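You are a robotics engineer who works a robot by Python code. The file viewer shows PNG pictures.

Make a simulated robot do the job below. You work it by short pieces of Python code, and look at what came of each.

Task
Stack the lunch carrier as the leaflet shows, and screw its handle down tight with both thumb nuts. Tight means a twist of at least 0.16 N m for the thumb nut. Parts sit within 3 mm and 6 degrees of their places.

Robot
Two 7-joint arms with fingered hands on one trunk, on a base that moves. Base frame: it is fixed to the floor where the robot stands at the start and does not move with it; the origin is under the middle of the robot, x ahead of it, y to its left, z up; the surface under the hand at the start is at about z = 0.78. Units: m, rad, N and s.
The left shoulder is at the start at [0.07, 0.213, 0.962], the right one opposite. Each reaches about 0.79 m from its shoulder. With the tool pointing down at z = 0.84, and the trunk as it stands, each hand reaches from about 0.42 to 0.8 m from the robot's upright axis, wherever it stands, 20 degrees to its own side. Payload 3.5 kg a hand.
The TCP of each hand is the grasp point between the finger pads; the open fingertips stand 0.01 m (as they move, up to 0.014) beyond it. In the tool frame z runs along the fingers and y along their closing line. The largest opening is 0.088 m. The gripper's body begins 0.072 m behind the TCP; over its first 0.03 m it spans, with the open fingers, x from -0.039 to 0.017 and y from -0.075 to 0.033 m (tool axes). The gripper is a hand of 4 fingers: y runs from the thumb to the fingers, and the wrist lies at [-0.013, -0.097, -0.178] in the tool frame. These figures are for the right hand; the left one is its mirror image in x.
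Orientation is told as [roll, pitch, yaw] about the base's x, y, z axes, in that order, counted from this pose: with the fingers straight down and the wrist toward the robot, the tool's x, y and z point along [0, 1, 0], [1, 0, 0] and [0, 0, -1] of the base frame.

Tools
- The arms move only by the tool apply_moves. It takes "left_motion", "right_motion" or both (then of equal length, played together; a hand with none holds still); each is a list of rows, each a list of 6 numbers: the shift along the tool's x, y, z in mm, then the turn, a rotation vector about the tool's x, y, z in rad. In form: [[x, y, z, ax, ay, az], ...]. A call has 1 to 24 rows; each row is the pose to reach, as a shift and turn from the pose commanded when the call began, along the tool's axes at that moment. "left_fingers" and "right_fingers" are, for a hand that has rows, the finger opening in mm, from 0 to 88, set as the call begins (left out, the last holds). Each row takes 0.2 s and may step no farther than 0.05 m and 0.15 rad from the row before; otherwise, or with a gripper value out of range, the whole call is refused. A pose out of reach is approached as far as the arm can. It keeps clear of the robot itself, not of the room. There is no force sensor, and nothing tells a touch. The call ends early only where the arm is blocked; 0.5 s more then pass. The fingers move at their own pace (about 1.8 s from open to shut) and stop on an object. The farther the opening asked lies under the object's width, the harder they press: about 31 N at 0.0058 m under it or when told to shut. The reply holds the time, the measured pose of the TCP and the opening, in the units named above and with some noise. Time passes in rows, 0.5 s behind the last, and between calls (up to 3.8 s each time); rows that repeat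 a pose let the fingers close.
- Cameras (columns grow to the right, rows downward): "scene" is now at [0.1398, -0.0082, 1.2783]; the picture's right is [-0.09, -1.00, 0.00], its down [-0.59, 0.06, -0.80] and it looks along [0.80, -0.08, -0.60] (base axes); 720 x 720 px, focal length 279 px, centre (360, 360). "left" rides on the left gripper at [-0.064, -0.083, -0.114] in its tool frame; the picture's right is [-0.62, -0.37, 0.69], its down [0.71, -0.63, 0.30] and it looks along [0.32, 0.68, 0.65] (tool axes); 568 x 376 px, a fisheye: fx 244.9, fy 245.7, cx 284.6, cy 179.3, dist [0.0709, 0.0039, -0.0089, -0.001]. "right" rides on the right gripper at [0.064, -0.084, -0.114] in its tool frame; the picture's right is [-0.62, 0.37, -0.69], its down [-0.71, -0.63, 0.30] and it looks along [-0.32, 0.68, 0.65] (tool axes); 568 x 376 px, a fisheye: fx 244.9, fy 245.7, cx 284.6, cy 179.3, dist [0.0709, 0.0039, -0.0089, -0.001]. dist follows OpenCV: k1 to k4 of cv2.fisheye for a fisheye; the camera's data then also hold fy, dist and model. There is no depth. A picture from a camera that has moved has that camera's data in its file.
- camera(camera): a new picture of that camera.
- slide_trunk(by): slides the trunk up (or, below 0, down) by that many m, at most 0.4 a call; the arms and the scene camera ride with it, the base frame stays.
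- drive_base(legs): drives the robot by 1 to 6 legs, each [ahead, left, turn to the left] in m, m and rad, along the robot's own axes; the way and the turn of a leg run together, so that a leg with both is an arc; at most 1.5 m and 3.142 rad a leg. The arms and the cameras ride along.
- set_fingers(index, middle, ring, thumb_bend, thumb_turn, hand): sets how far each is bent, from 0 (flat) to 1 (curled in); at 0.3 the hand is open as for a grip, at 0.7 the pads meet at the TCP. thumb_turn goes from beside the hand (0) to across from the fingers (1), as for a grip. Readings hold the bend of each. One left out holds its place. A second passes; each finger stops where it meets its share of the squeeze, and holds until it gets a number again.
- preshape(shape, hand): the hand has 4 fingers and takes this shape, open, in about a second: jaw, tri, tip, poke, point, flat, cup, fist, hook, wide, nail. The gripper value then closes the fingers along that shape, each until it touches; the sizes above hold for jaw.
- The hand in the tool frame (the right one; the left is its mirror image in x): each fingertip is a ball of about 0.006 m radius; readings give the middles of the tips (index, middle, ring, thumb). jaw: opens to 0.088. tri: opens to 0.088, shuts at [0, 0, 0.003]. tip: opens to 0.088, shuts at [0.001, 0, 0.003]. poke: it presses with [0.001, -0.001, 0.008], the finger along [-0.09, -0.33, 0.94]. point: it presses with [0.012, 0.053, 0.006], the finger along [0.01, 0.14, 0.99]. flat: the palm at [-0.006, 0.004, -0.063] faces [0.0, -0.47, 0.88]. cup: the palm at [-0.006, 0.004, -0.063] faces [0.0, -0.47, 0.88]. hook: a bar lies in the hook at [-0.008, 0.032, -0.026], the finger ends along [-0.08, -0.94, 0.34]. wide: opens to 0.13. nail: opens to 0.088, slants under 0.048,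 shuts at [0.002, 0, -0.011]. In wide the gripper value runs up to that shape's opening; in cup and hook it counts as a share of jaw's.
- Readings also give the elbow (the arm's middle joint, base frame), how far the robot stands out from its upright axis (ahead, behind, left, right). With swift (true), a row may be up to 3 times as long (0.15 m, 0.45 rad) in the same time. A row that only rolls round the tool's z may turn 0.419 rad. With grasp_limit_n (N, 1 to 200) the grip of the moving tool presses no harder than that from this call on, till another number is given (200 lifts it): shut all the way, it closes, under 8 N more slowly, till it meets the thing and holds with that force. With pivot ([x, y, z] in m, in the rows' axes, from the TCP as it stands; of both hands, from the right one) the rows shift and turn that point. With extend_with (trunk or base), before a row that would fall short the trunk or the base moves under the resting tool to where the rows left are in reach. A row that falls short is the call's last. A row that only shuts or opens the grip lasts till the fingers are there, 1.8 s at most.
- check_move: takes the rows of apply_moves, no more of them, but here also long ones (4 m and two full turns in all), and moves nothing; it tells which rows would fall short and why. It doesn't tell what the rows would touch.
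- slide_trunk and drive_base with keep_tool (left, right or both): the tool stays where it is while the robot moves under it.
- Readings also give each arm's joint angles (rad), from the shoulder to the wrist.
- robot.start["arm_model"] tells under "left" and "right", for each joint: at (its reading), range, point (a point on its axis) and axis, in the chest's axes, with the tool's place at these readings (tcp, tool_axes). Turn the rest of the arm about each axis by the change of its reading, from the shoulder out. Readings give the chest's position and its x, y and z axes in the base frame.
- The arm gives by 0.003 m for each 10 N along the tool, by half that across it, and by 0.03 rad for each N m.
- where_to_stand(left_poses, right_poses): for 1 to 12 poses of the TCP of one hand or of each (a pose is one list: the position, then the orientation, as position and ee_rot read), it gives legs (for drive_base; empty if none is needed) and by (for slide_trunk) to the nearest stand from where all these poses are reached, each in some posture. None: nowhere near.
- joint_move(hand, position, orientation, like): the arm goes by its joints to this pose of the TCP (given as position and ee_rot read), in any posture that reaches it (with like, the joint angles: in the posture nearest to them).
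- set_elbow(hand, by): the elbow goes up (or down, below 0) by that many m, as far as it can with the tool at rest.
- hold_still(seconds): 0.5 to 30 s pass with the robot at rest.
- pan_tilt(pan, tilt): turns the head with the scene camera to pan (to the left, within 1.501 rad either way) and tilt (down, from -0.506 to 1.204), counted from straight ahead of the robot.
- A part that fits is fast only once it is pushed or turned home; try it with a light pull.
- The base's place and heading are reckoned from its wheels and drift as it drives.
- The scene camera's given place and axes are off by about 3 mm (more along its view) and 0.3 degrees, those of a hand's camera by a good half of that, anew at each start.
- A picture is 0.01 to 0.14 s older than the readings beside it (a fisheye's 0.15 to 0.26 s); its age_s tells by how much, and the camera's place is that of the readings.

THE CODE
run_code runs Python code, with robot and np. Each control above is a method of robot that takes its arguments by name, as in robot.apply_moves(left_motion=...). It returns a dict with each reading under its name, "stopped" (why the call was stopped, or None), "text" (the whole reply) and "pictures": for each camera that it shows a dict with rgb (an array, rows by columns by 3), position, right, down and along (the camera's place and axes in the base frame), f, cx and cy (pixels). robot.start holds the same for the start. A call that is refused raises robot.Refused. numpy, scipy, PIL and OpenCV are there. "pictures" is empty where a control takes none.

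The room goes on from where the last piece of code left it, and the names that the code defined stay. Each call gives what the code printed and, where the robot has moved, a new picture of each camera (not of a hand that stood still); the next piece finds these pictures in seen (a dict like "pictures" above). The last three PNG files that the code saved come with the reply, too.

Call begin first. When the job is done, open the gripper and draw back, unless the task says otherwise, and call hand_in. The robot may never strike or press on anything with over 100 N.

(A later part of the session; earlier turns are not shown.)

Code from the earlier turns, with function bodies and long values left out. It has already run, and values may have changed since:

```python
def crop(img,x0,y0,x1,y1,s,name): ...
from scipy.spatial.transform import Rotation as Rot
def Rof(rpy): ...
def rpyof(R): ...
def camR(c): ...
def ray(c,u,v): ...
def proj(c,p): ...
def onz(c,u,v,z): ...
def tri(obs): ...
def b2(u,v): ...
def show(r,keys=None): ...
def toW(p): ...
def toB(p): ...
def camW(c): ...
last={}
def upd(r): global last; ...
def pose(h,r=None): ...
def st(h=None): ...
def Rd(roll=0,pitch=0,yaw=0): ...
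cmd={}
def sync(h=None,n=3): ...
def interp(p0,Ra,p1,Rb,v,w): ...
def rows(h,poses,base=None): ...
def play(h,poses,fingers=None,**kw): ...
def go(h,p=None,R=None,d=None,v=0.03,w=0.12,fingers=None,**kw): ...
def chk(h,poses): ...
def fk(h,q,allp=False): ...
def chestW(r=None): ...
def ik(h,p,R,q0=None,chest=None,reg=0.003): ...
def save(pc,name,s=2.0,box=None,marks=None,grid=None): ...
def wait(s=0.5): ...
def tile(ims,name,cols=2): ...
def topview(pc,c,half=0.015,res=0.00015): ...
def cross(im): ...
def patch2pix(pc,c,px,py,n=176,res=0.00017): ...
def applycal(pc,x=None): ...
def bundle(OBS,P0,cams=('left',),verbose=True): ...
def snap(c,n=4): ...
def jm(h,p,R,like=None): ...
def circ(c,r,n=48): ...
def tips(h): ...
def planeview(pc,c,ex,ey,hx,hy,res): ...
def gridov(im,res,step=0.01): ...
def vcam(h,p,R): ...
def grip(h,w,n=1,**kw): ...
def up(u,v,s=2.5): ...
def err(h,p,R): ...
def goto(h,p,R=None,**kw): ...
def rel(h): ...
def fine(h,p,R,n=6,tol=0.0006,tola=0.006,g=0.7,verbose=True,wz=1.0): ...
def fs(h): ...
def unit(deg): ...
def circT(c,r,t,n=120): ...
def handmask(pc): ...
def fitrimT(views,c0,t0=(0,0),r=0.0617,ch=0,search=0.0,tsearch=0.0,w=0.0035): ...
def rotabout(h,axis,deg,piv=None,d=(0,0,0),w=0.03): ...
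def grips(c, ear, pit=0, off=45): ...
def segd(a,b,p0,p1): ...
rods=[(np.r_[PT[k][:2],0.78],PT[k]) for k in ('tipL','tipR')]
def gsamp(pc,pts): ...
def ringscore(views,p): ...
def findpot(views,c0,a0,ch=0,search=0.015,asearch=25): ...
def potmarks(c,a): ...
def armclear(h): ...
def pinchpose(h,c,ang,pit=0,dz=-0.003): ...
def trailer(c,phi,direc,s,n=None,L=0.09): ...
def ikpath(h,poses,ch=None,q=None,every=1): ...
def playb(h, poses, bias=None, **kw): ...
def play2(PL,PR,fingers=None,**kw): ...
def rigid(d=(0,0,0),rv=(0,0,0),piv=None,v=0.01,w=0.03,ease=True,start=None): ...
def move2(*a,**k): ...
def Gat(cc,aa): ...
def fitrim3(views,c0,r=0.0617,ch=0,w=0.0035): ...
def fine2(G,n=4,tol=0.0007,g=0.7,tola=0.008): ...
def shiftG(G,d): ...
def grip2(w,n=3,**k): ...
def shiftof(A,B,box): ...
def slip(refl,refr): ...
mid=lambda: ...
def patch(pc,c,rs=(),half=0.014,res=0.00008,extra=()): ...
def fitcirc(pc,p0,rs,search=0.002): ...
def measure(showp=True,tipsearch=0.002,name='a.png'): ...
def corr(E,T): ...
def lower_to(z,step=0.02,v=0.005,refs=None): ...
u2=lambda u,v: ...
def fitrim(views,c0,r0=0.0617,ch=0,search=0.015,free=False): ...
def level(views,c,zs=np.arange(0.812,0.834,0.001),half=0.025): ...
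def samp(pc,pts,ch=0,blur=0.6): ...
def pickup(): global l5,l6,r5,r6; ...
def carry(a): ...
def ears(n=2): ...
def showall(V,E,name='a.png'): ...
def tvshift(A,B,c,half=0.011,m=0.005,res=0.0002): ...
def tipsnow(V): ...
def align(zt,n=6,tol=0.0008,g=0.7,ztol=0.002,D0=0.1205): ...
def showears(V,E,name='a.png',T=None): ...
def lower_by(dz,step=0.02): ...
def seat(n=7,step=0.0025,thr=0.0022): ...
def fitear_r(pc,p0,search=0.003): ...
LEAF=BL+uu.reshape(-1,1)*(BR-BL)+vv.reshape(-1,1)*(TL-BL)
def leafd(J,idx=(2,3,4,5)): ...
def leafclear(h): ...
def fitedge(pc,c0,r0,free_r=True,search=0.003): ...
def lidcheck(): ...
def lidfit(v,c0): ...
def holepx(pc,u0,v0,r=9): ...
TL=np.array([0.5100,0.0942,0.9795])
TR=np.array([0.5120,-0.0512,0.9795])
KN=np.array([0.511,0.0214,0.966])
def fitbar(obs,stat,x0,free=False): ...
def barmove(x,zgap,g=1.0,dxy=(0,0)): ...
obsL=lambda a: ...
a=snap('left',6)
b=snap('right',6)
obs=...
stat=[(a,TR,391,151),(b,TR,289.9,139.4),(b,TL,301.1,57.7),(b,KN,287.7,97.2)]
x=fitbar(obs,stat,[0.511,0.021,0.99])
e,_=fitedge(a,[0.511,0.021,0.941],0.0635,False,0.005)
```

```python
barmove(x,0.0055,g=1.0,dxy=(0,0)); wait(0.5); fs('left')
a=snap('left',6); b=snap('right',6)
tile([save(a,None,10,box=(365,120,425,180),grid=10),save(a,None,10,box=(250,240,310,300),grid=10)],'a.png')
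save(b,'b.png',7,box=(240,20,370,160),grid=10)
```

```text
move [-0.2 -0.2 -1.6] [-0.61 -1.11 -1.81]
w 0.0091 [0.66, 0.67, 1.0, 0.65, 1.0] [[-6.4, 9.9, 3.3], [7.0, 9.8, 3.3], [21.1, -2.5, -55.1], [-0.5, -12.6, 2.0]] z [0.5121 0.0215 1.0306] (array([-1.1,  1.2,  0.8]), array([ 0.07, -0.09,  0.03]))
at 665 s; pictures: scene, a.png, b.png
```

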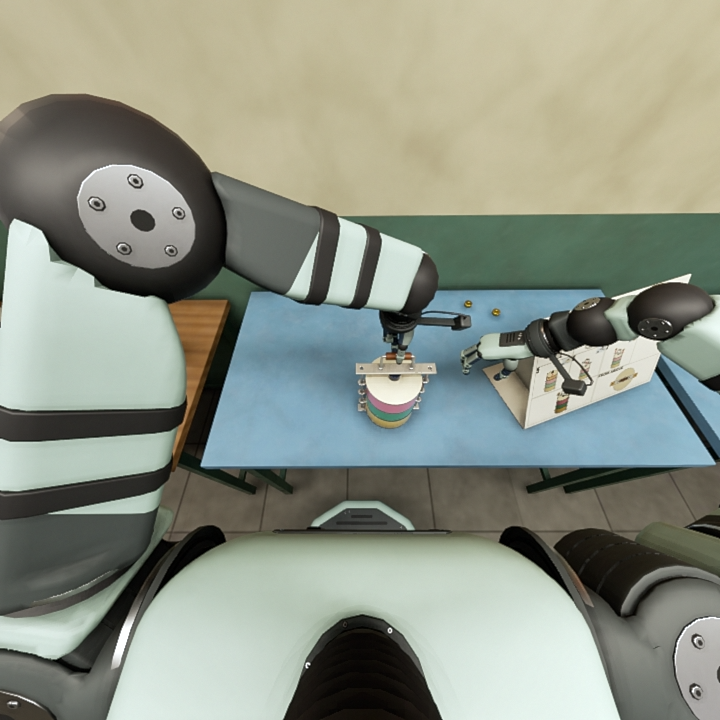

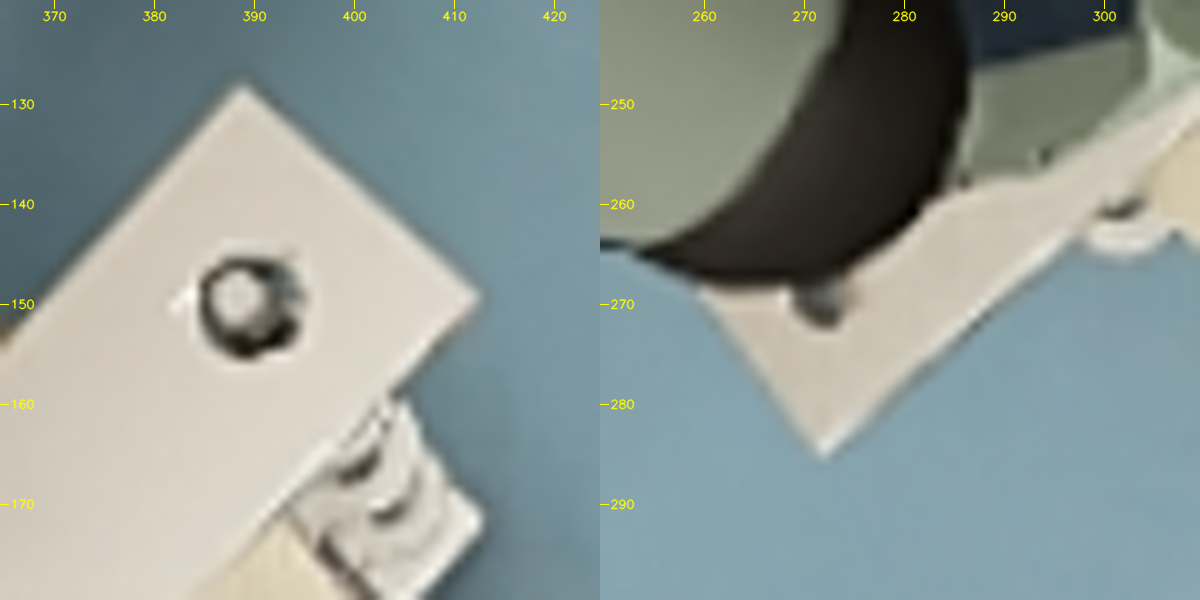

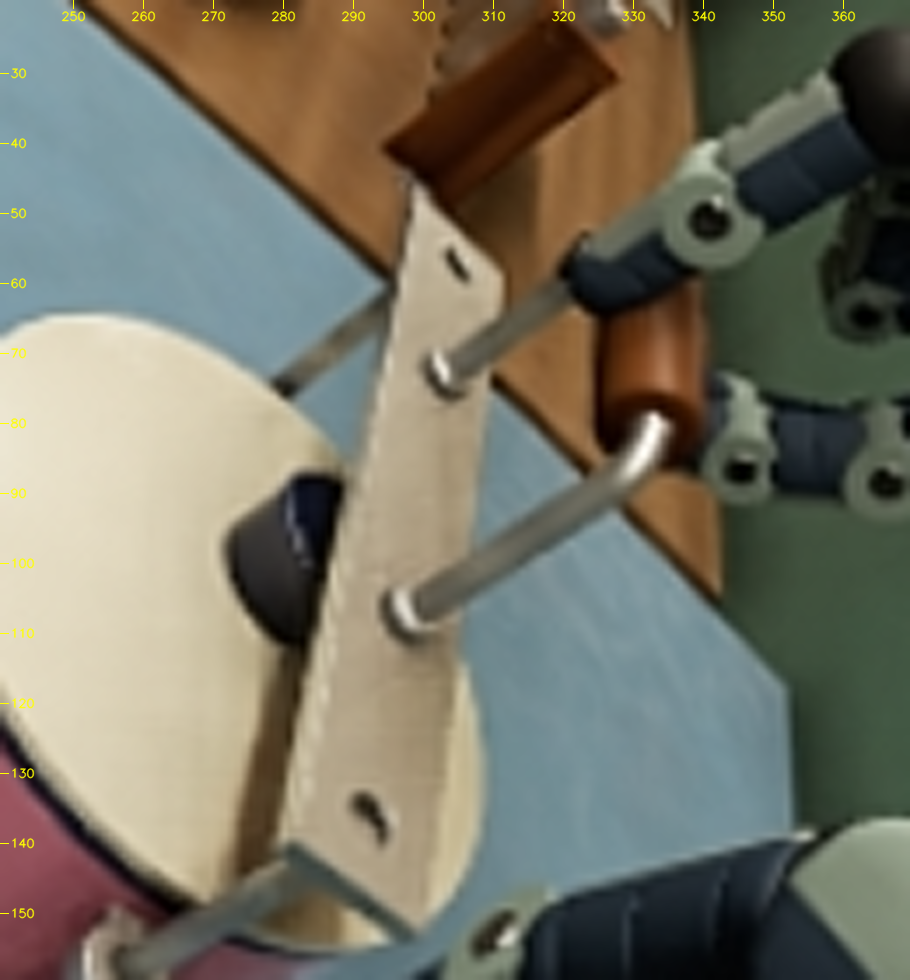

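```python
obs=[(a,'cRF',388.8,127.8),(a,'cRN',413,149.3),(a,'cLN',272,285.6),(a,'hR',389.7,150.3)]+[(b,'cRN',282,139.7),(b,'cRF',299.8,152.5),(b,'cLN',299,45.5),(b,'cLF',311.5,58.5),(b,'hR',292.5,136.2),(b,'hL',304.8,57.3),(b,'fR',298,106.7),(b,'fL',303.3,72.5)]
stat=[(a,TR,388.5,149.3),(b,TR,289.9,139.4),(b,TL,301.1,57.7),(b,KN,287.7,97.2)]
x=fitbar(obs,stat,[0.511,0.021,0.99])
barmove(x,0.0042,g=0.9); fs('left')
def look():
    global a,b
    a=snap('left',4); b=snap('right',4)
    tile([save(a,None,10,box=(365,120,425,180),grid=10),save(a,None,10,box=(250,240,310,300),grid=10),save(b,None,10,box=(265,105,325,165),grid=10),save(b,None,10,box=(270,30,330,90),grid=10)],'a.png')
look()
```

```text
pos [0.5104 0.0212 0.9848] rot deg [ 0.09 -0.15  0.  ] camoff [ 1.   1.1 -2.3 -0.5 -2.3 -0.1] k [ 0. -0. -0.]
res [ 0.1  0.  -0.2 -0.3 -0.6 -0.2  0.1 -0.2 -0.4 -0.7  0.4  0.3  0.2  0.7 -0.3 -0.5  0.1  0.  -0.2 -0.8 -0.3  0.3 -0.5  0.1  0.5  0.6  0.  -0.1  0.4
  0.7  0.7  0.1]
hL-tip [ 0.4 -0.5  5.4] hR-tip [-1.6 -0.1  5.2]
move [ 0.8  0.4 -1.1] [-0.08  0.13  0.71]
w 0.0091 [0.66, 0.67, 1.0, 0.65, 1.0] [[-6.4, 9.9, 3.3], [7.0, 9.8, 3.3], [21.1, -2.5, -55.1], [-0.5, -12.6, 2.0]] z [0.5141 0.0216 1.0291] (array([0.2, 0.9, 0.5]), array([-0.28, -0.05,  0.12]))
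at 666 s; pictures: scene, a.png
```

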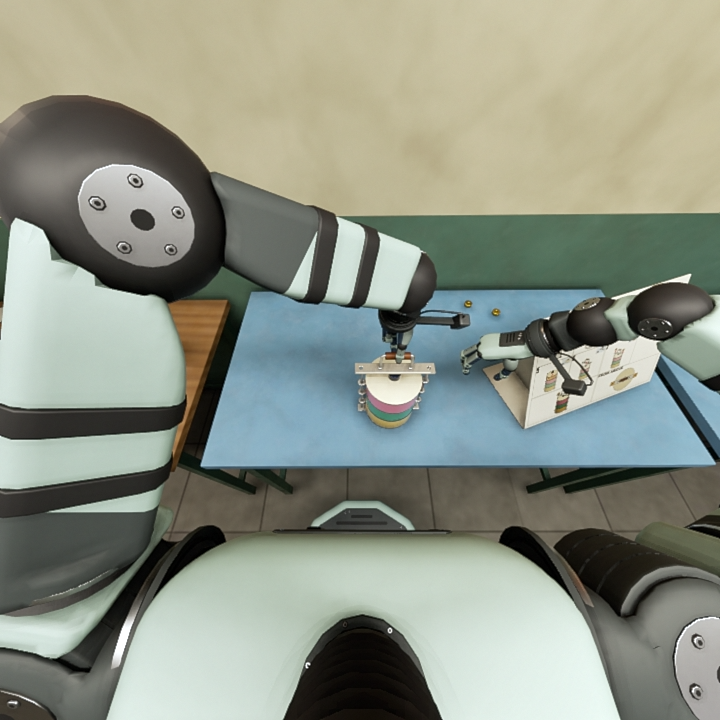

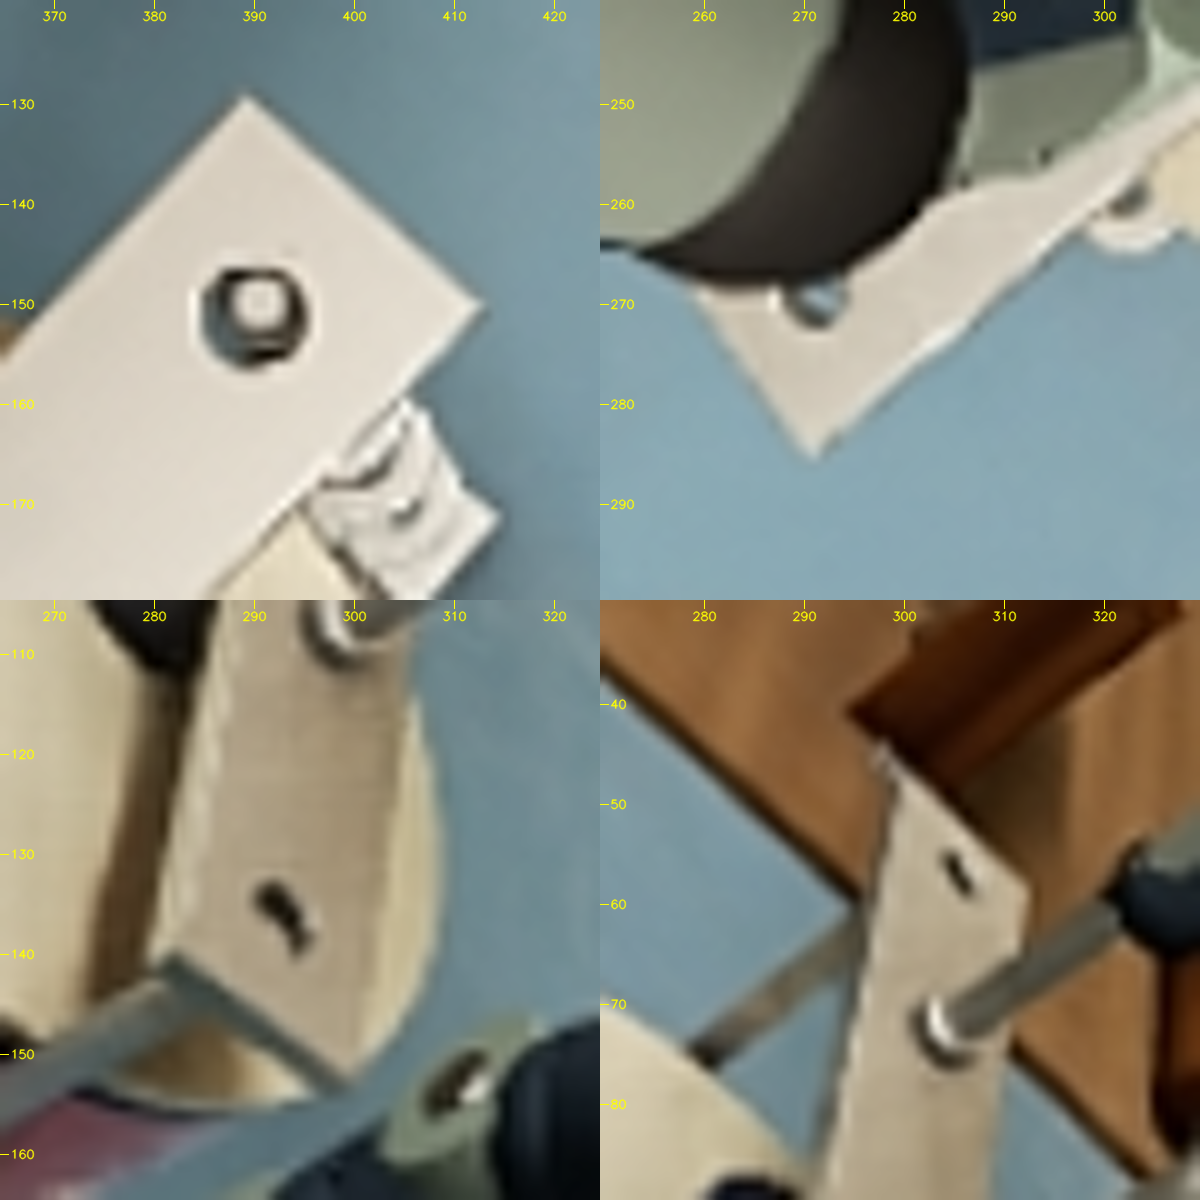

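```python
rotabout('left',(0,0,1),0.65,piv=TR,d=(0,-0.0006,0))
go('left',d=(0,0,-0.003),v=0.0015); fs('left'); look()
```

```text
w 0.0091 [0.66, 0.67, 1.0, 0.65, 1.0] [[-6.4, 9.9, 3.3], [7.0, 9.8, 3.3], [21.1, -2.5, -55.1], [-0.5, -12.6, 2.0]] z [0.512  0.0202 1.0251] (array([-1.1,  0.1, -0.5]), array([-0.12,  0.01, -0.14]))
at 667 s; pictures: scene, a.png
```

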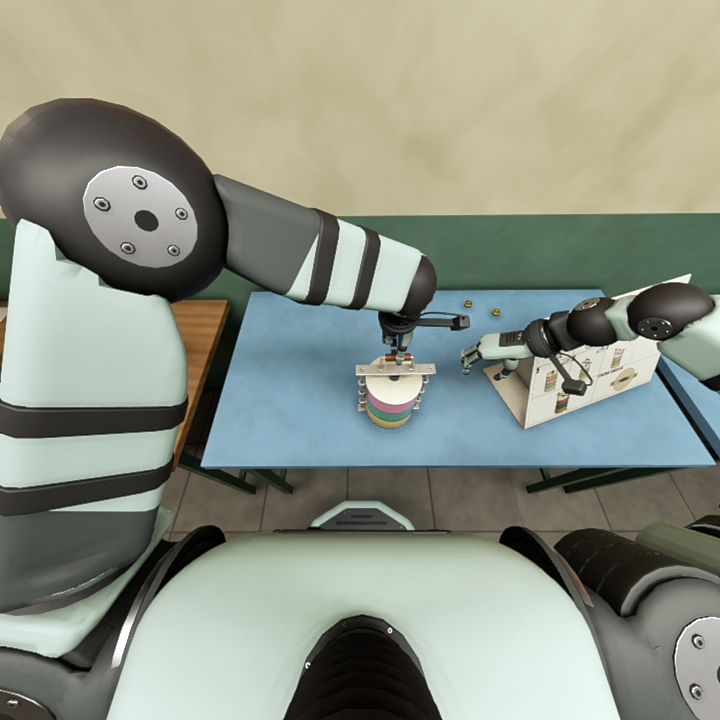

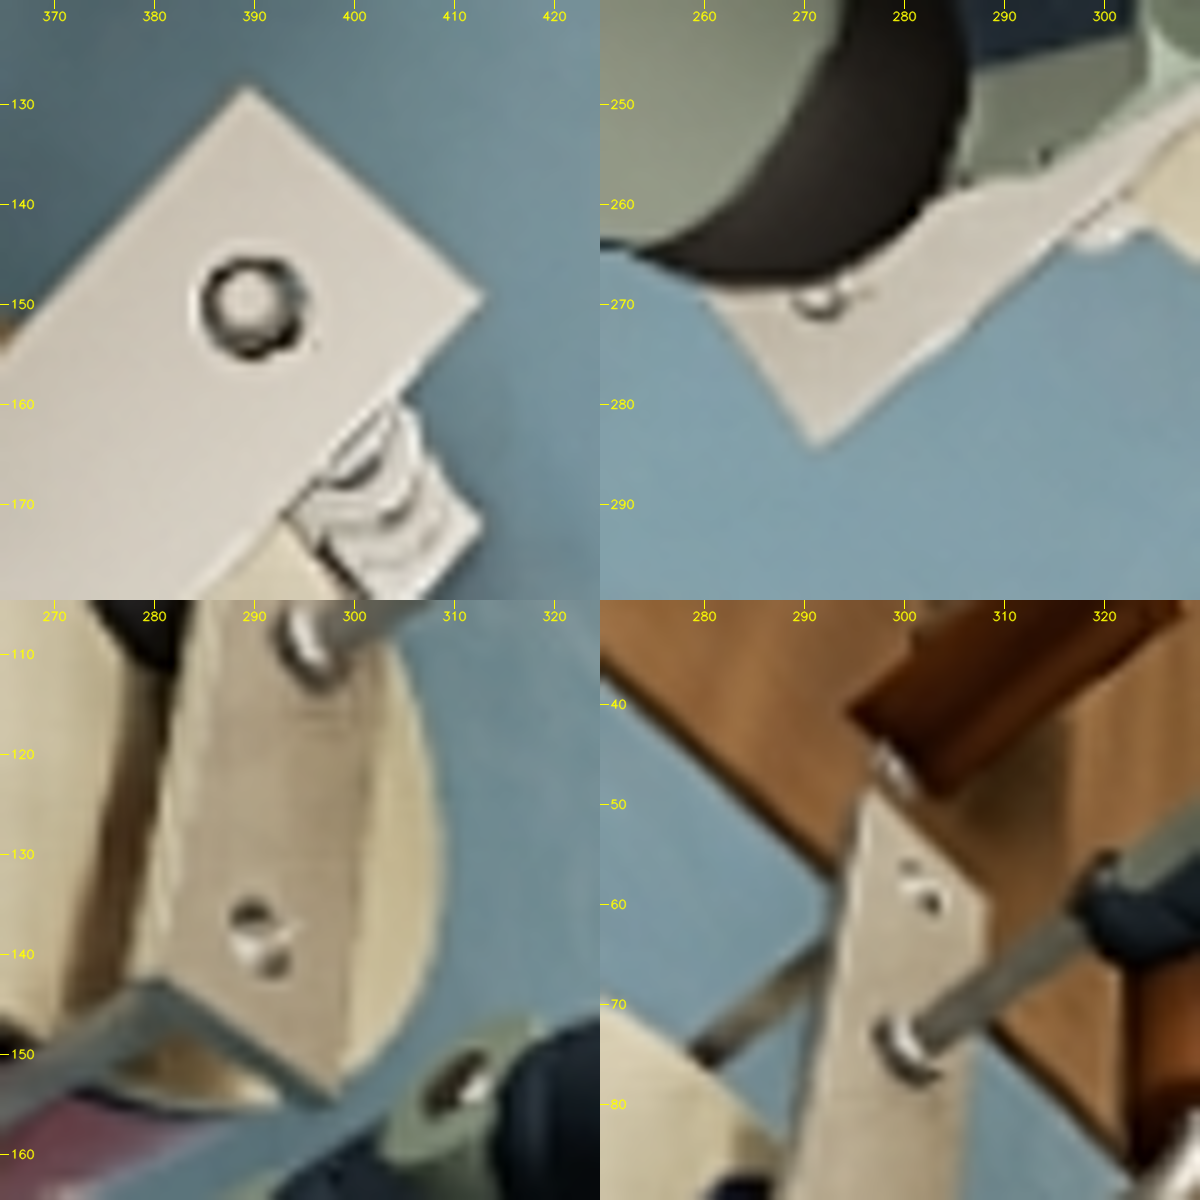

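```python
for i in range(6):
    go('left',d=(0,0,-0.0025),v=0.0025)
    print(i,cmd['left'][0].round(4),rel('left'),last['left_width'])
    if rel('left')[0][2]>2.5: break
look()
```

```text
0 [0.5131 0.0202 1.0231] (array([-0.9,  0.6,  0.3]), array([-0.17,  0.  , -0.12])) 0.0091
1 [0.5131 0.0202 1.0206] (array([-1.9, -2.4,  1.6]), array([-0.17,  0.  , -0.12])) 0.0091
2 [0.5131 0.0202 1.0181] (array([-0.4, -1.5, -0. ]), array([-0.17,  0.  , -0.12])) 0.0091
3 [0.5131 0.0202 1.0156] (array([-0.9, -1.1,  2.5]), array([-0.17, -0.11, -0.12])) 0.0092
4 [0.5131 0.0202 1.0131] (array([-1. , -1.2,  4.5]), array([-0.17, -0.11, -0.12])) 0.0092
at 670 s; pictures: scene, left, a.png
```

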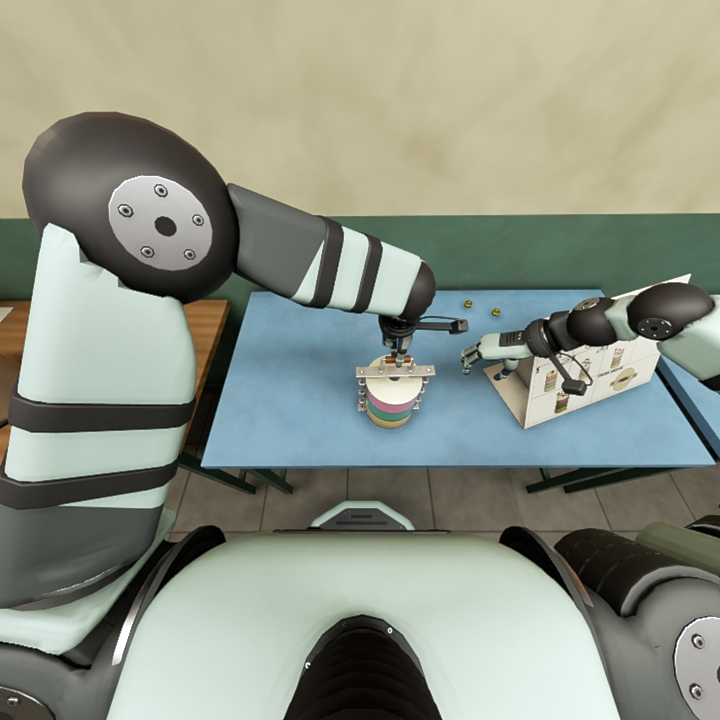

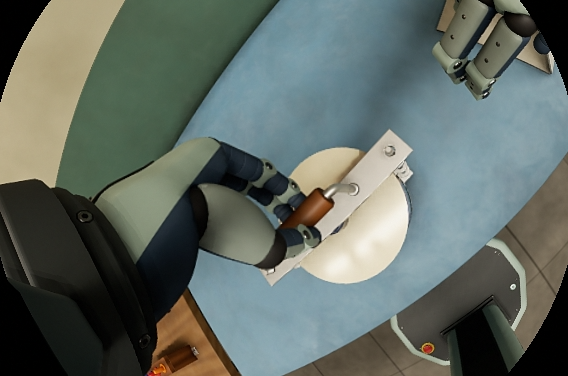

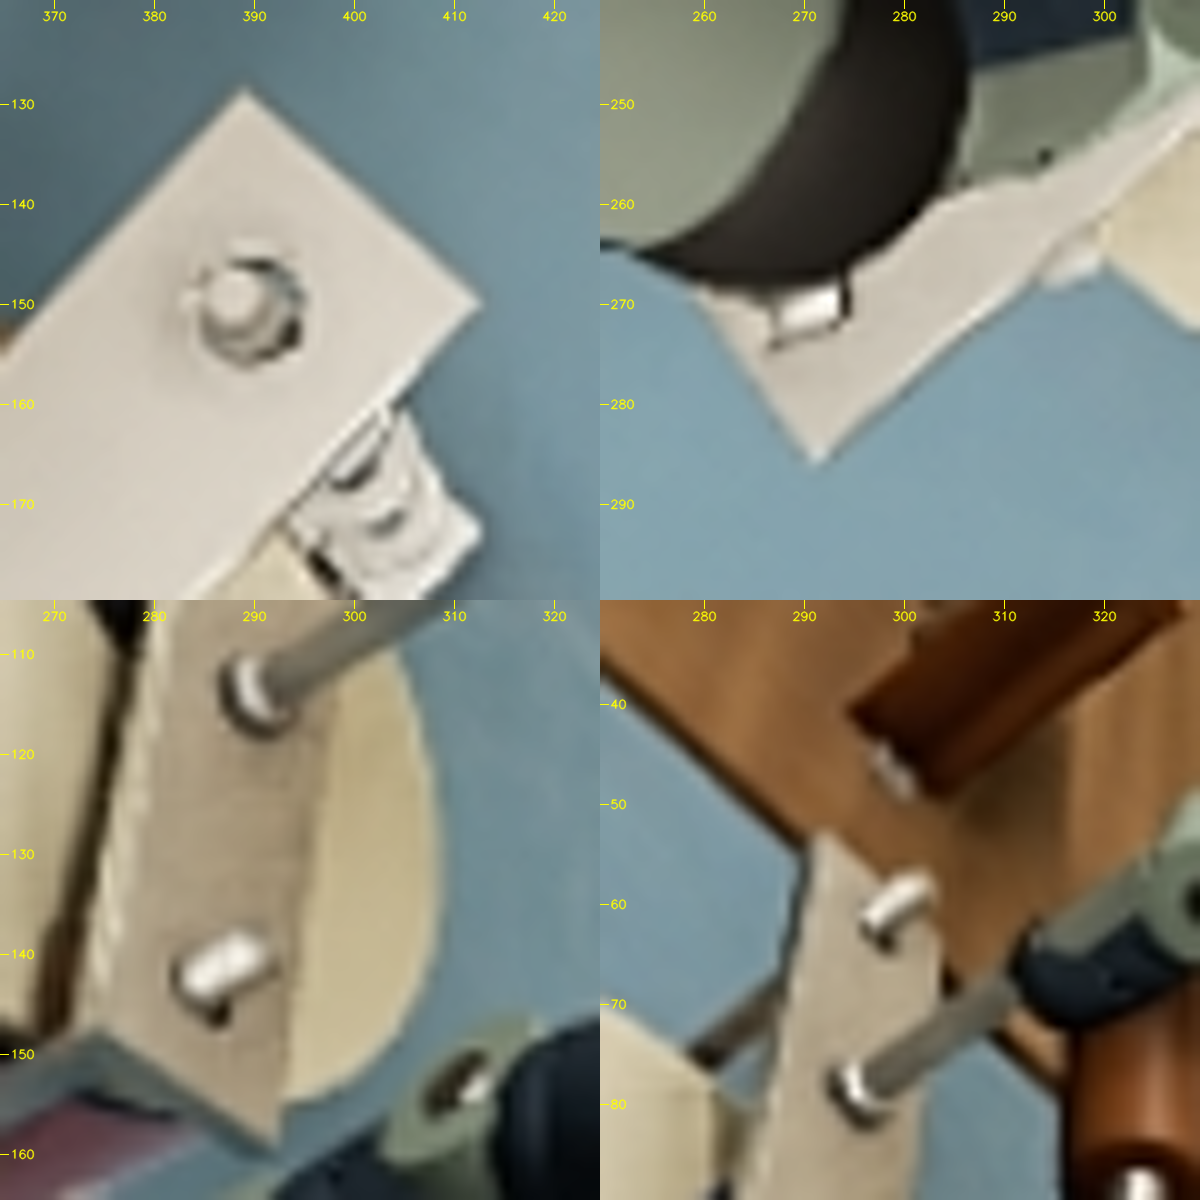

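```python
go('left',d=(0,0,0.0035)); grip('left',40,4); fs('left')
go('left',d=-0.06*cmd['left'][1][:,2],v=0.012)
go('left',(0.55,0.16,1.08),Rd(0,5,-30))
a=snap('left',6); b=snap('right',6)
save(b,'b.png',7,box=(240,20,370,175),grid=10)
st()
```

```text
w 0.0396 [0.52, 0.52, 0.95, 0.52, 1.0] [[-7.6, 26.1, 4.0], [6.6, 26.5, 3.0], [21.1, -5.5, -47.2], [0.4, -27.6, 2.5]] z [0.5123 0.0188 1.0182] (array([-0.9, -1.4,  1.6]), array([-0.17,  0.  , -0.12]))
left [0.549  0.1597 1.0807] rpy deg [  0.11   4.98 -30.31] w 0.0396 q [2.655, 0.26, 0.597, 2.075, 0.365, -0.159, -0.379]
right [ 0.4905 -0.1489  1.0012] rpy deg [ 0.    0.29 70.13] w 0.0449 q [1.894, 1.319, 1.347, 2.084, 1.002, -0.367, -1.89]
t 675.8 stopped None chest [0.0879 0.0924 1.2014]
at 676 s; pictures: scene, left, b.png
```

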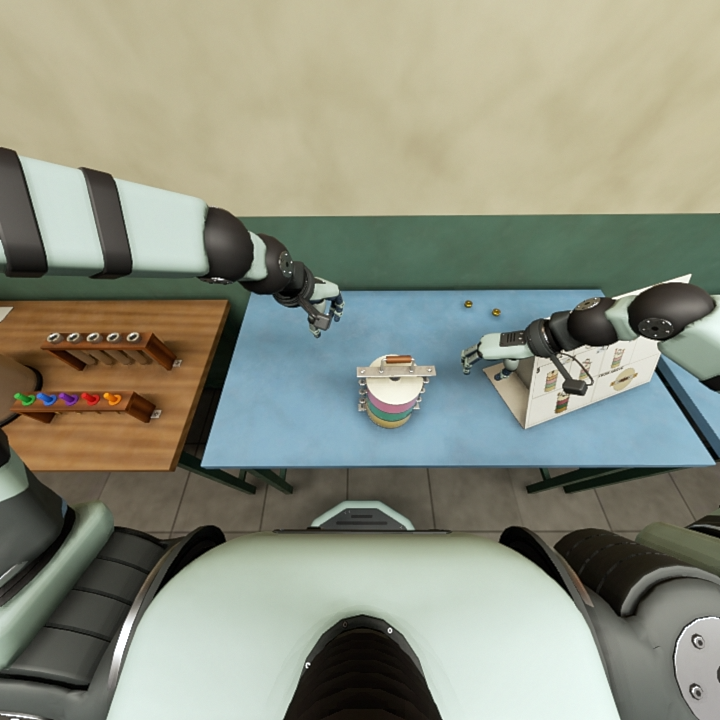

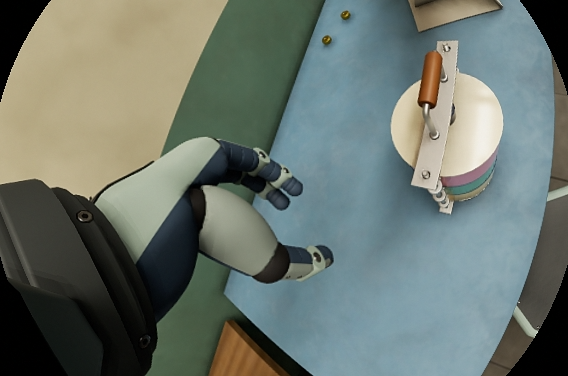

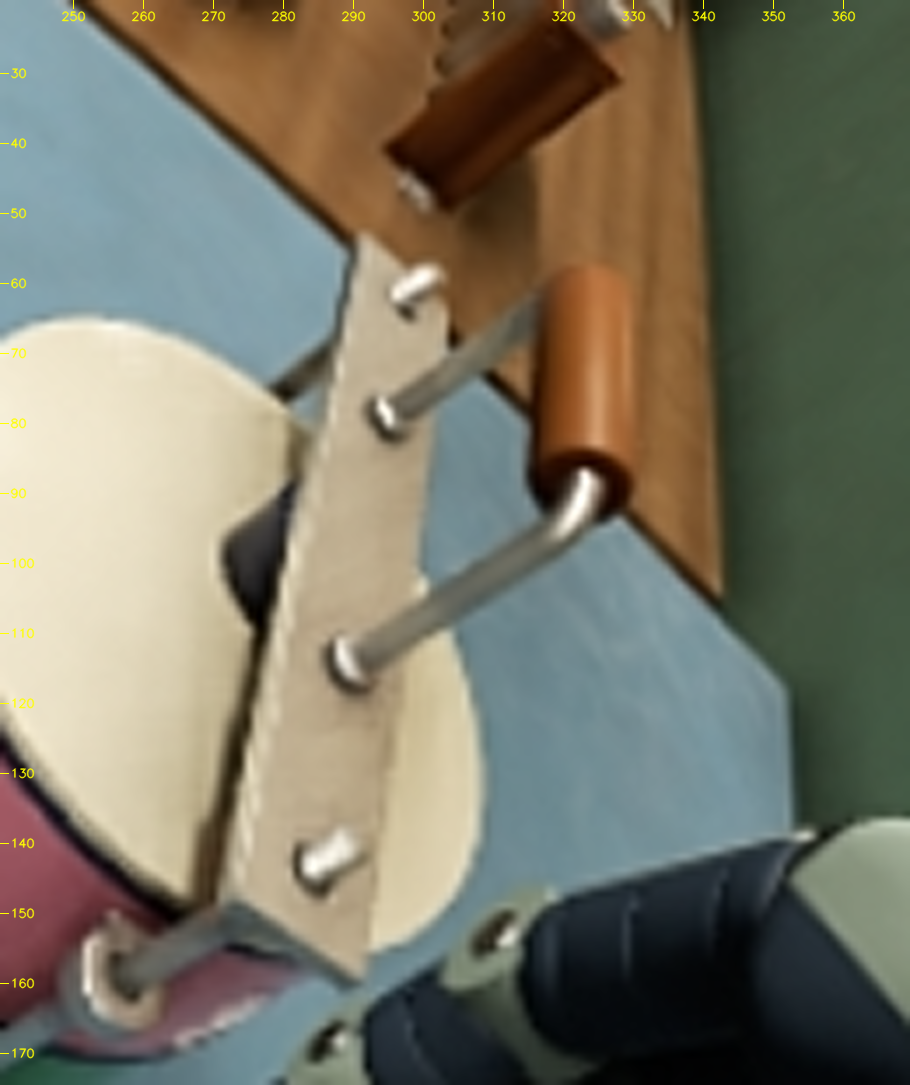

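```python
s=snap('scene',4)
print(onz(s,468.3,303.6,0.79),onz(s,496.3,312.3,0.79), onz(a,327,40,0.79), onz(a,345.5,15,0.79))
def joints(h,q=None,ch=None):
    cp,cR=ch or chestW(); return fk(h,last[h+'_joint angles'] if q is None else q,True)[2]@cR.T+cp
print(joints('right').round(3)); print(toW(last['right_elbow']) if 'right_elbow' in last else list(last.keys()))
print(LEAF.shape,LEAF.min(0),LEAF.max(0), rods)
cp,cR=chestW()
for dx,dy,dz in [(0.1,0,0),(0.1,0,-0.08),(0.1,-0.05,-0.05),(0.1,0.0,-0.15)]:
    ch=(cp+[dx,dy,dz],cR)
    for N in [(0.878,-0.271,0.791),(0.838,-0.354,0.791)]:
        for yaw in (-10,-30):
            q,e=ik('right',N,Rd(0,0,yaw),[2.0,0.3,0.5,1.0,0.3,0,0],ch); J=joints('right',q,ch)
            print(dx,dy,dz,N[:2],yaw,'e',round(e,4),q.round(2),'elbow',J[3].round(2),'leaf',leafd(J),'sh-wr',np.linalg.norm(J[1]-J[5]).round(3))
```

```text
[ 0.8817 -0.2753  0.79  ] [ 0.8423 -0.3603  0.79  ] [ 0.8753 -0.2728  0.79  ] [ 0.8378 -0.3569  0.79  ]
[[ 0.156 -0.053  1.201]
 [ 0.156 -0.12   1.201]
 [ 0.177 -0.206  1.208]
 [ 0.254 -0.399  1.227]
 [ 0.434 -0.268  1.239]
 [ 0.469 -0.244  1.18 ]
 [ 0.48  -0.213  1.136]]
[ 0.2533 -0.3949  1.2298]
(600, 3) [ 0.4512 -0.7453  0.781 ] [ 0.7278 -0.277   1.051 ] [(array([0.5102, 0.0947, 0.78  ]), array([0.5102, 0.0947, 0.9793])), (array([ 0.5095, -0.0503,  0.78  ]), array([ 0.5095, -0.0503,  0.9799]))]
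0.1 0 0 (0.878, -0.271) -10 e 0.0008 [ 1.31  0.29  0.26  0.3   0.05 -0.37 -0.26] elbow [ 0.52 -0.2   1.1 ] leaf 0.063 sh-wr 0.591
0.1 0 0 (0.878, -0.271) -30 e 0.0011 [ 1.3   0.17  0.03  0.28  0.21 -0.4   0.21] elbow [ 0.53 -0.17  1.1 ] leaf 0.095 sh-wr 0.59
0.1 0 0 (0.838, -0.354) -10 e 0.0002 [ 1.39  0.5   0.28  0.52 -0.05 -0.29 -0.39] elbow [ 0.51 -0.25  1.13] leaf 0.019 sh-wr 0.584
0.1 0 0 (0.838, -0.354) -30 e 0.0001 [ 1.44  0.42  0.29  0.6   0.24 -0.18 -0.14] elbow [ 0.52 -0.23  1.14] leaf 0.042 sh-wr 0.578
0.1 0 -0.08 (0.878, -0.271) -10 e 0.0001 [ 1.69  0.37  0.25  0.79  0.14 -0.25 -0.34] elbow [ 0.54 -0.22  1.13] leaf 0.06 sh-wr 0.565
0.1 0 -0.08 (0.878, -0.271) -30 e 0.0001 [ 1.66  0.28  0.3   0.74  0.44 -0.22 -0.08] elbow [ 0.54 -0.19  1.12] leaf 0.091 sh-wr 0.565
0.1 0 -0.08 (0.838, -0.354) -10 e 0.0001 [ 1.75  0.56  0.19  0.88  0.03 -0.24 -0.45] elbow [ 0.51 -0.27  1.14] leaf 0.023 sh-wr 0.557
0.1 0 -0.08 (0.838, -0.354) -30 e 0.0 [ 1.76  0.48  0.25  0.92  0.32 -0.14 -0.18] elbow [ 0.52 -0.25  1.14] leaf 0.041 sh-wr 0.551
0.1 -0.05 -0.05 (0.878, -0.271) -10 e 0.0001 [ 1.64  0.28  0.28  0.81  0.19 -0.17 -0.28] elbow [ 0.54 -0.24  1.14] leaf 0.06 sh-wr 0.563
0.1 -0.05 -0.05 (0.878, -0.271) -30 e 0.0001 [ 1.59  0.18  0.33  0.71  0.49 -0.17 -0.02] elbow [ 0.55 -0.21  1.13] leaf 0.083 sh-wr 0.566
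0.1 -0.05 -0.05 (0.838, -0.354) -10 e 0.0 [ 1.72  0.48  0.21  0.97  0.07 -0.11 -0.39] elbow [ 0.52 -0.3   1.16] leaf 0.034 sh-wr 0.548
0.1 -0.05 -0.05 (0.838, -0.354) -30 e 0.0 [ 1.71  0.41  0.29  0.97  0.37 -0.04 -0.11] elbow [ 0.53 -0.28  1.16] leaf 0.052 sh-wr 0.544
0.1 0.0 -0.15 (0.878, -0.271) -10 e 0.0 [ 1.89  0.39  0.23  0.94  0.21 -0.29 -0.37] elbow [ 0.53 -0.23  1.11] leaf 0.051 sh-wr 0.55
0.1 0.0 -0.15 (0.878, -0.271) -30 e 0.0001 [ 1.86  0.3   0.29  0.89  0.5  -0.25 -0.11] elbow [ 0.54 -0.2   1.11] leaf 0.083 sh-wr 0.55
0.1 0.0 -0.15 (0.838, -0.354) -10 e 0.0 [ 1.97  0.57  0.15  1.02  0.11 -0.29 -0.48] elbow [ 0.5  -0.28  1.12] leaf 0.012 sh-wr 0.542
0.1 0.0 -0.15 (0.838, -0.354) -30 e 0.0 [ 1.96  0.5   0.22  1.04  0.39 -0.18 -0.21] elbow [ 0.51 -0.26  1.12] leaf 0.028 sh-wr 0.536
at 676 s; pictures: none, as the robot has not moved
```

```python
print([ (k,last[k]) for k in last if 'stand' in k or 'base' in k or 'out' in k])
def stand(dx,dy,dz,th):
    cp,cR=chestW(); Q=Rot.from_euler('z',th,degrees=True).as_matrix(); return (cp+[dx,dy,dz],Q@cR)
HND=(np.array([0.511,-0.02,1.02]),np.array([0.511,0.06,1.02]))
for st_ in [(0.08,0,0,25),(0.08,0.03,0,30),(0.1,0.05,-0.03,25),(0.1,0.05,0,35)]:
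    ch=stand(*st_)
    for N in [(0.878,-0.273,0.791),(0.84,-0.357,0.791)]:
        for yaw in (-30,-55):
            for q0 in ([2.0,0.3,0.5,1.0,0.3,0,0],[1.8,1.0,1.0,1.2,0.8,0,-0.5]):
                q,e=ik('right',N,Rd(0,0,yaw),q0,ch); J=joints('right',q,ch)
                print(st_,N[:2],yaw,'e',round(e,4),q.round(1),'el',J[3].round(2),'leaf',leafd(J),'hnd',round(min(segd(J[i],J[i+1],*HND) for i in (2,3,4)),3),'sw',np.linalg.norm(J[1]-J[5]).round(3))
```

```text
[("left joints allow a turn about the tool's z of", [3.665, -1.222]), ('stands out', [0.522, 0.265, 0.338, 0.561])]
(0.08, 0, 0, 25) (0.878, -0.273) -30 e 0.0 [ 1.6  0.9  0.2  1.   0.3  0.  -0.1] el [ 0.59 -0.19  1.18] leaf 0.126 hnd 0.215 sw 0.548
(0.08, 0, 0, 25) (0.878, -0.273) -30 e 0.0 [ 1.4  1.   0.9  0.9  0.5  0.2 -0.5] el [ 0.57 -0.22  1.16] leaf 0.097 hnd 0.22 sw 0.548
(0.08, 0, 0, 25) (0.878, -0.273) -55 e 0.0001 [ 1.5  0.7  0.4  0.7  0.6 -0.1  0.3] el [ 0.6  -0.15  1.15] leaf 0.157 hnd 0.185 sw 0.56
(0.08, 0, 0, 25) (0.878, -0.273) -55 e 0.0001 [ 1.3  0.8  1.   0.6  0.8  0.1 -0.2] el [ 0.59 -0.17  1.13] leaf 0.133 hnd 0.183 sw 0.56
(0.08, 0, 0, 25) (0.84, -0.357) -30 e 0.0 [ 1.6  1.   0.1  1.   0.1  0.  -0.2] el [ 0.57 -0.24  1.18] leaf 0.076 hnd 0.234 sw 0.548
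(0.08, 0, 0, 25) (0.84, -0.357) -30 e 0.0 [ 1.4  1.2  0.8  0.9  0.4  0.1 -0.6] el [ 0.54 -0.27  1.16] leaf 0.058 hnd 0.242 sw 0.548
(0.08, 0, 0, 25) (0.84, -0.357) -55 e 0.0 [ 1.6  0.9  0.3  0.9  0.5 -0.   0.2] el [ 0.58 -0.2   1.17] leaf 0.104 hnd 0.216 sw 0.553
(0.08, 0, 0, 25) (0.84, -0.357) -55 e 0.0001 [ 1.4  1.1  0.9  0.8  0.7  0.2 -0.2] el [ 0.56 -0.23  1.15] leaf 0.082 hnd 0.22 sw 0.553
(0.08, 0.03, 0, 30) (0.878, -0.273) -30 e 0.0 [ 1.6  1.   0.2  0.9  0.2 -0.  -0.1] el [ 0.6  -0.17  1.18] leaf 0.134 hnd 0.197 sw 0.551
(0.08, 0.03, 0, 30) (0.878, -0.273) -30 e 0.0 [ 1.4  1.2  0.8  0.9  0.4  0.1 -0.5] el [ 0.57 -0.2   1.16] leaf 0.108 hnd 0.199 sw 0.551
(0.08, 0.03, 0, 30) (0.878, -0.273) -55 e 0.0001 [ 1.5  0.9  0.3  0.8  0.5 -0.1  0.3] el [ 0.61 -0.13  1.16] leaf 0.171 hnd 0.175 sw 0.56
(0.08, 0.03, 0, 30) (0.878, -0.273) -55 e 0.0001 [ 1.3  1.   0.9  0.7  0.7  0.1 -0.2] el [ 0.6  -0.15  1.14] leaf 0.148 hnd 0.171 sw 0.56
(0.08, 0.03, 0, 30) (0.84, -0.357) -30 e 0.0001 [ 1.6  1.2  0.1  0.9  0.  -0.1 -0.2] el [ 0.57 -0.21  1.17] leaf 0.074 hnd 0.208 sw 0.559
(0.08, 0.03, 0, 30) (0.84, -0.357) -30 e 0.0001 [ 1.3  1.3  0.8  0.8  0.3 -0.  -0.6] el [ 0.55 -0.23  1.16] leaf 0.061 hnd 0.213 sw 0.559
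(0.08, 0.03, 0, 30) (0.84, -0.357) -55 e 0.0001 [ 1.5  1.1  0.3  0.8  0.4 -0.1  0.2] el [ 0.59 -0.18  1.16] leaf 0.11 hnd 0.193 sw 0.561
(0.08, 0.03, 0, 30) (0.84, -0.357) -55 e 0.0001 [ 1.3  1.2  0.9  0.7  0.6  0.1 -0.2] el [ 0.57 -0.2   1.15] leaf 0.093 hnd 0.195 sw 0.561
(0.1, 0.05, -0.03, 25) (0.878, -0.273) -30 e 0.0 [ 1.8  1.   0.1  1.1  0.2  0.  -0.2] el [ 0.59 -0.17  1.18] leaf 0.131 hnd 0.186 sw 0.536
(0.1, 0.05, -0.03, 25) (0.878, -0.273) -30 e 0.0 [ 1.6  1.2  0.8  1.   0.5  0.2 -0.6] el [ 0.56 -0.21  1.15] leaf 0.095 hnd 0.187 sw 0.536
(0.1, 0.05, -0.03, 25) (0.878, -0.273) -55 e 0.0 [ 1.7  0.9  0.3  0.9  0.6 -0.   0.2] el [ 0.61 -0.14  1.16] leaf 0.167 hnd 0.168 sw 0.544
(0.1, 0.05, -0.03, 25) (0.878, -0.273) -55 e 0.0 [ 1.5  1.   0.9  0.8  0.8  0.2 -0.2] el [ 0.59 -0.17  1.14] leaf 0.133 hnd 0.165 sw 0.544
(0.1, 0.05, -0.03, 25) (0.84, -0.357) -30 e 0.0001 [ 1.8  1.2 -0.   1.   0.1 -0.1 -0.3] el [ 0.56 -0.22  1.17] leaf 0.073 hnd 0.196 sw 0.546
(0.1, 0.05, -0.03, 25) (0.84, -0.357) -30 e 0.0 [ 1.5  1.4  0.8  1.   0.4  0.  -0.8] el [ 0.53 -0.25  1.15] leaf 0.051 hnd 0.201 sw 0.546
(0.1, 0.05, -0.03, 25) (0.84, -0.357) -55 e 0.0 [ 1.7  1.1  0.2  0.9  0.5 -0.   0.1] el [ 0.58 -0.19  1.17] leaf 0.108 hnd 0.184 sw 0.547
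(0.1, 0.05, -0.03, 25) (0.84, -0.357) -55 e 0.0 [ 1.5  1.2  0.9  0.9  0.7  0.2 -0.3] el [ 0.56 -0.22  1.14] leaf 0.082 hnd 0.186 sw 0.547
(0.1, 0.05, 0, 35) (0.878, -0.273) -30 e 0.0001 [ 1.8  1.2  0.   1.   0.1  0.1 -0.2] el [ 0.61 -0.16  1.19] leaf 0.144 hnd 0.193 sw 0.539
(0.1, 0.05, 0, 35) (0.878, -0.273) -30 e 0.0001 [ 1.5  1.4  0.8  1.   0.3  0.1 -0.6] el [ 0.58 -0.19  1.17] leaf 0.117 hnd 0.192 sw 0.539
(0.1, 0.05, 0, 35) (0.878, -0.273) -55 e 0.0 [1.6 1.1 0.2 0.9 0.5 0.  0.2] el [ 0.63 -0.13  1.18] leaf 0.184 hnd 0.181 sw 0.545
(0.1, 0.05, 0, 35) (0.878, -0.273) -55 e 0.0 [ 1.4  1.3  0.9  0.9  0.7  0.2 -0.1] el [ 0.61 -0.16  1.16] leaf 0.156 hnd 0.177 sw 0.544
(0.1, 0.05, 0, 35) (0.84, -0.357) -30 e 0.0001 [ 1.7  1.4  0.   0.9 -0.  -0.1 -0.3] el [ 0.58 -0.2   1.18] leaf 0.082 hnd 0.194 sw 0.555
(0.1, 0.05, 0, 35) (0.84, -0.357) -30 e 0.0001 [ 1.3  1.5  0.7  0.9  0.1 -0.  -0.6] el [ 0.56 -0.21  1.17] leaf 0.072 hnd 0.197 sw 0.555
(0.1, 0.05, 0, 35) (0.84, -0.357) -55 e 0.0 [ 1.6  1.3  0.2  0.9  0.3 -0.   0.1] el [ 0.6  -0.17  1.18] leaf 0.122 hnd 0.187 sw 0.553
(0.1, 0.05, 0, 35) (0.84, -0.357) -55 e 0.0001 [ 1.3  1.4  0.8  0.9  0.5  0.1 -0.2] el [ 0.58 -0.19  1.16] leaf 0.106 hnd 0.187 sw 0.553
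at 676 s; pictures: none, as the robot has not moved
```

```python
go('right',(0.49,-0.15,1.12),Rd(0,0,40))
go('right',(0.53,-0.17,1.13),Rd(0,0,-10))
print(joints('right').round(3)[3:], leafclear('right'))
upd(robot.drive_base(legs=[[0,0,np.radians(30)],[0.10*np.cos(np.radians(30)),-0.10*np.sin(np.radians(30)),0]])); sync(n=2)
st(); print(joints('right').round(3)[3:], leafclear('right'))
upd(robot.pan_tilt(pan=-0.55,tilt=1.0))
```

```text
[[ 0.266 -0.346  1.359]
 [ 0.387 -0.159  1.366]
 [ 0.43  -0.166  1.309]
 [ 0.463 -0.171  1.265]] 0.268
left [0.556  0.3804 1.0813] rpy deg [ 0.17  5.1  -0.69] w 0.0396 q [2.653, 0.258, 0.597, 2.073, 0.365, -0.159, -0.375]
right [0.702  0.0834 1.1301] rpy deg [ 0.    0.   19.48] w 0.0449 q [2.606, 0.949, 1.021, 2.234, 1.356, -0.005, -0.204]
t 684.4 stopped None chest [0.1876 0.0942 1.2019]
[[ 0.559 -0.199  1.359]
 [ 0.572  0.024  1.366]
 [ 0.613  0.039  1.308]
 [ 0.645  0.05   1.264]] 0.298
at 686 s; pictures: scene, right, left
```

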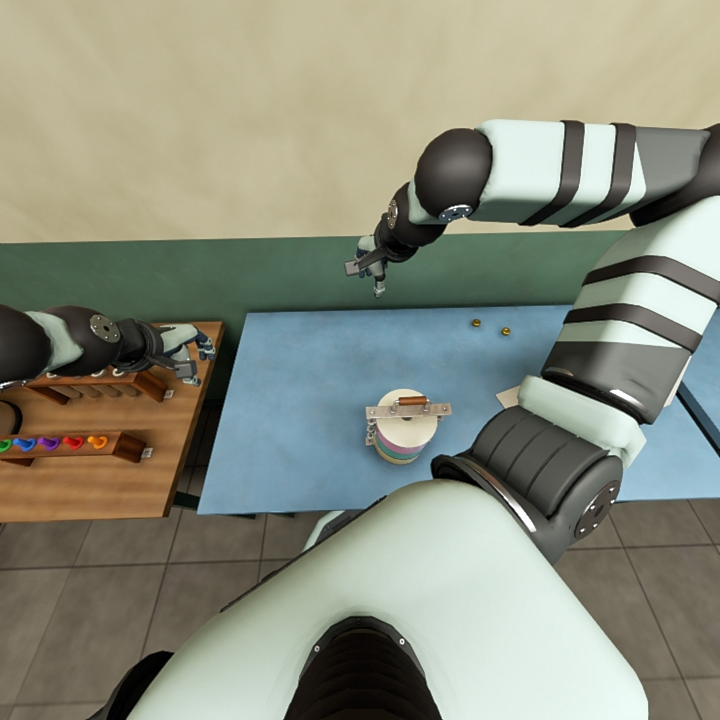

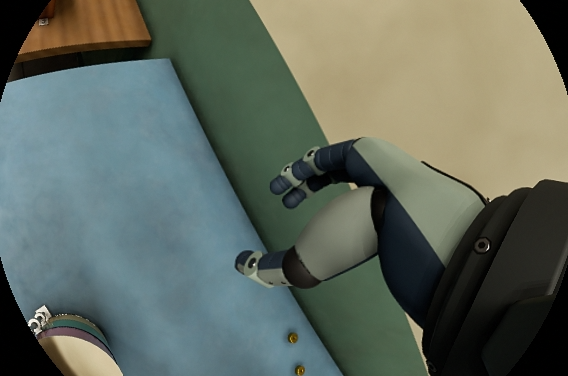

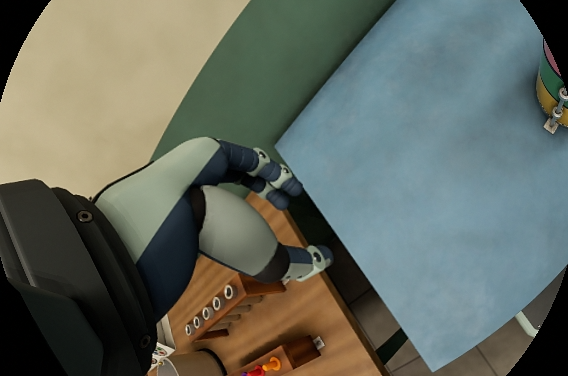

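```python
def clr(h='right'):
    J=joints(h); print('tcp',pose(h)[0].round(3),'elbow',J[3].round(3),'leaf',leafd(J),'handle',round(min(segd(J[i],J[i+1],*HND) for i in (2,3,4,5)),3),'chest z',round(last['chest position'][2],3))
go('right',(0.83,-0.13,1.08),Rd(0,0,-55)); clr()
go('right',(0.86,-0.24,0.98)); clr()
go('right',(0.875,-0.275,0.90)); clr()
v1=snap('right',6); save(v1,'a.png',4,box=(140,150,340,350),grid=10)
```

```text
tcp [ 0.832 -0.13   1.08 ] elbow [ 0.562 -0.139  1.397] leaf 0.319 handle 0.273 chest z 1.202
tcp [ 0.861 -0.237  0.983] elbow [ 0.584 -0.186  1.334] leaf 0.25 handle 0.258 chest z 1.201
tcp [ 0.876 -0.274  0.901] elbow [ 0.61  -0.185  1.276] leaf 0.216 handle 0.241 chest z 1.201
at 692 s; pictures: scene, right, a.png
```

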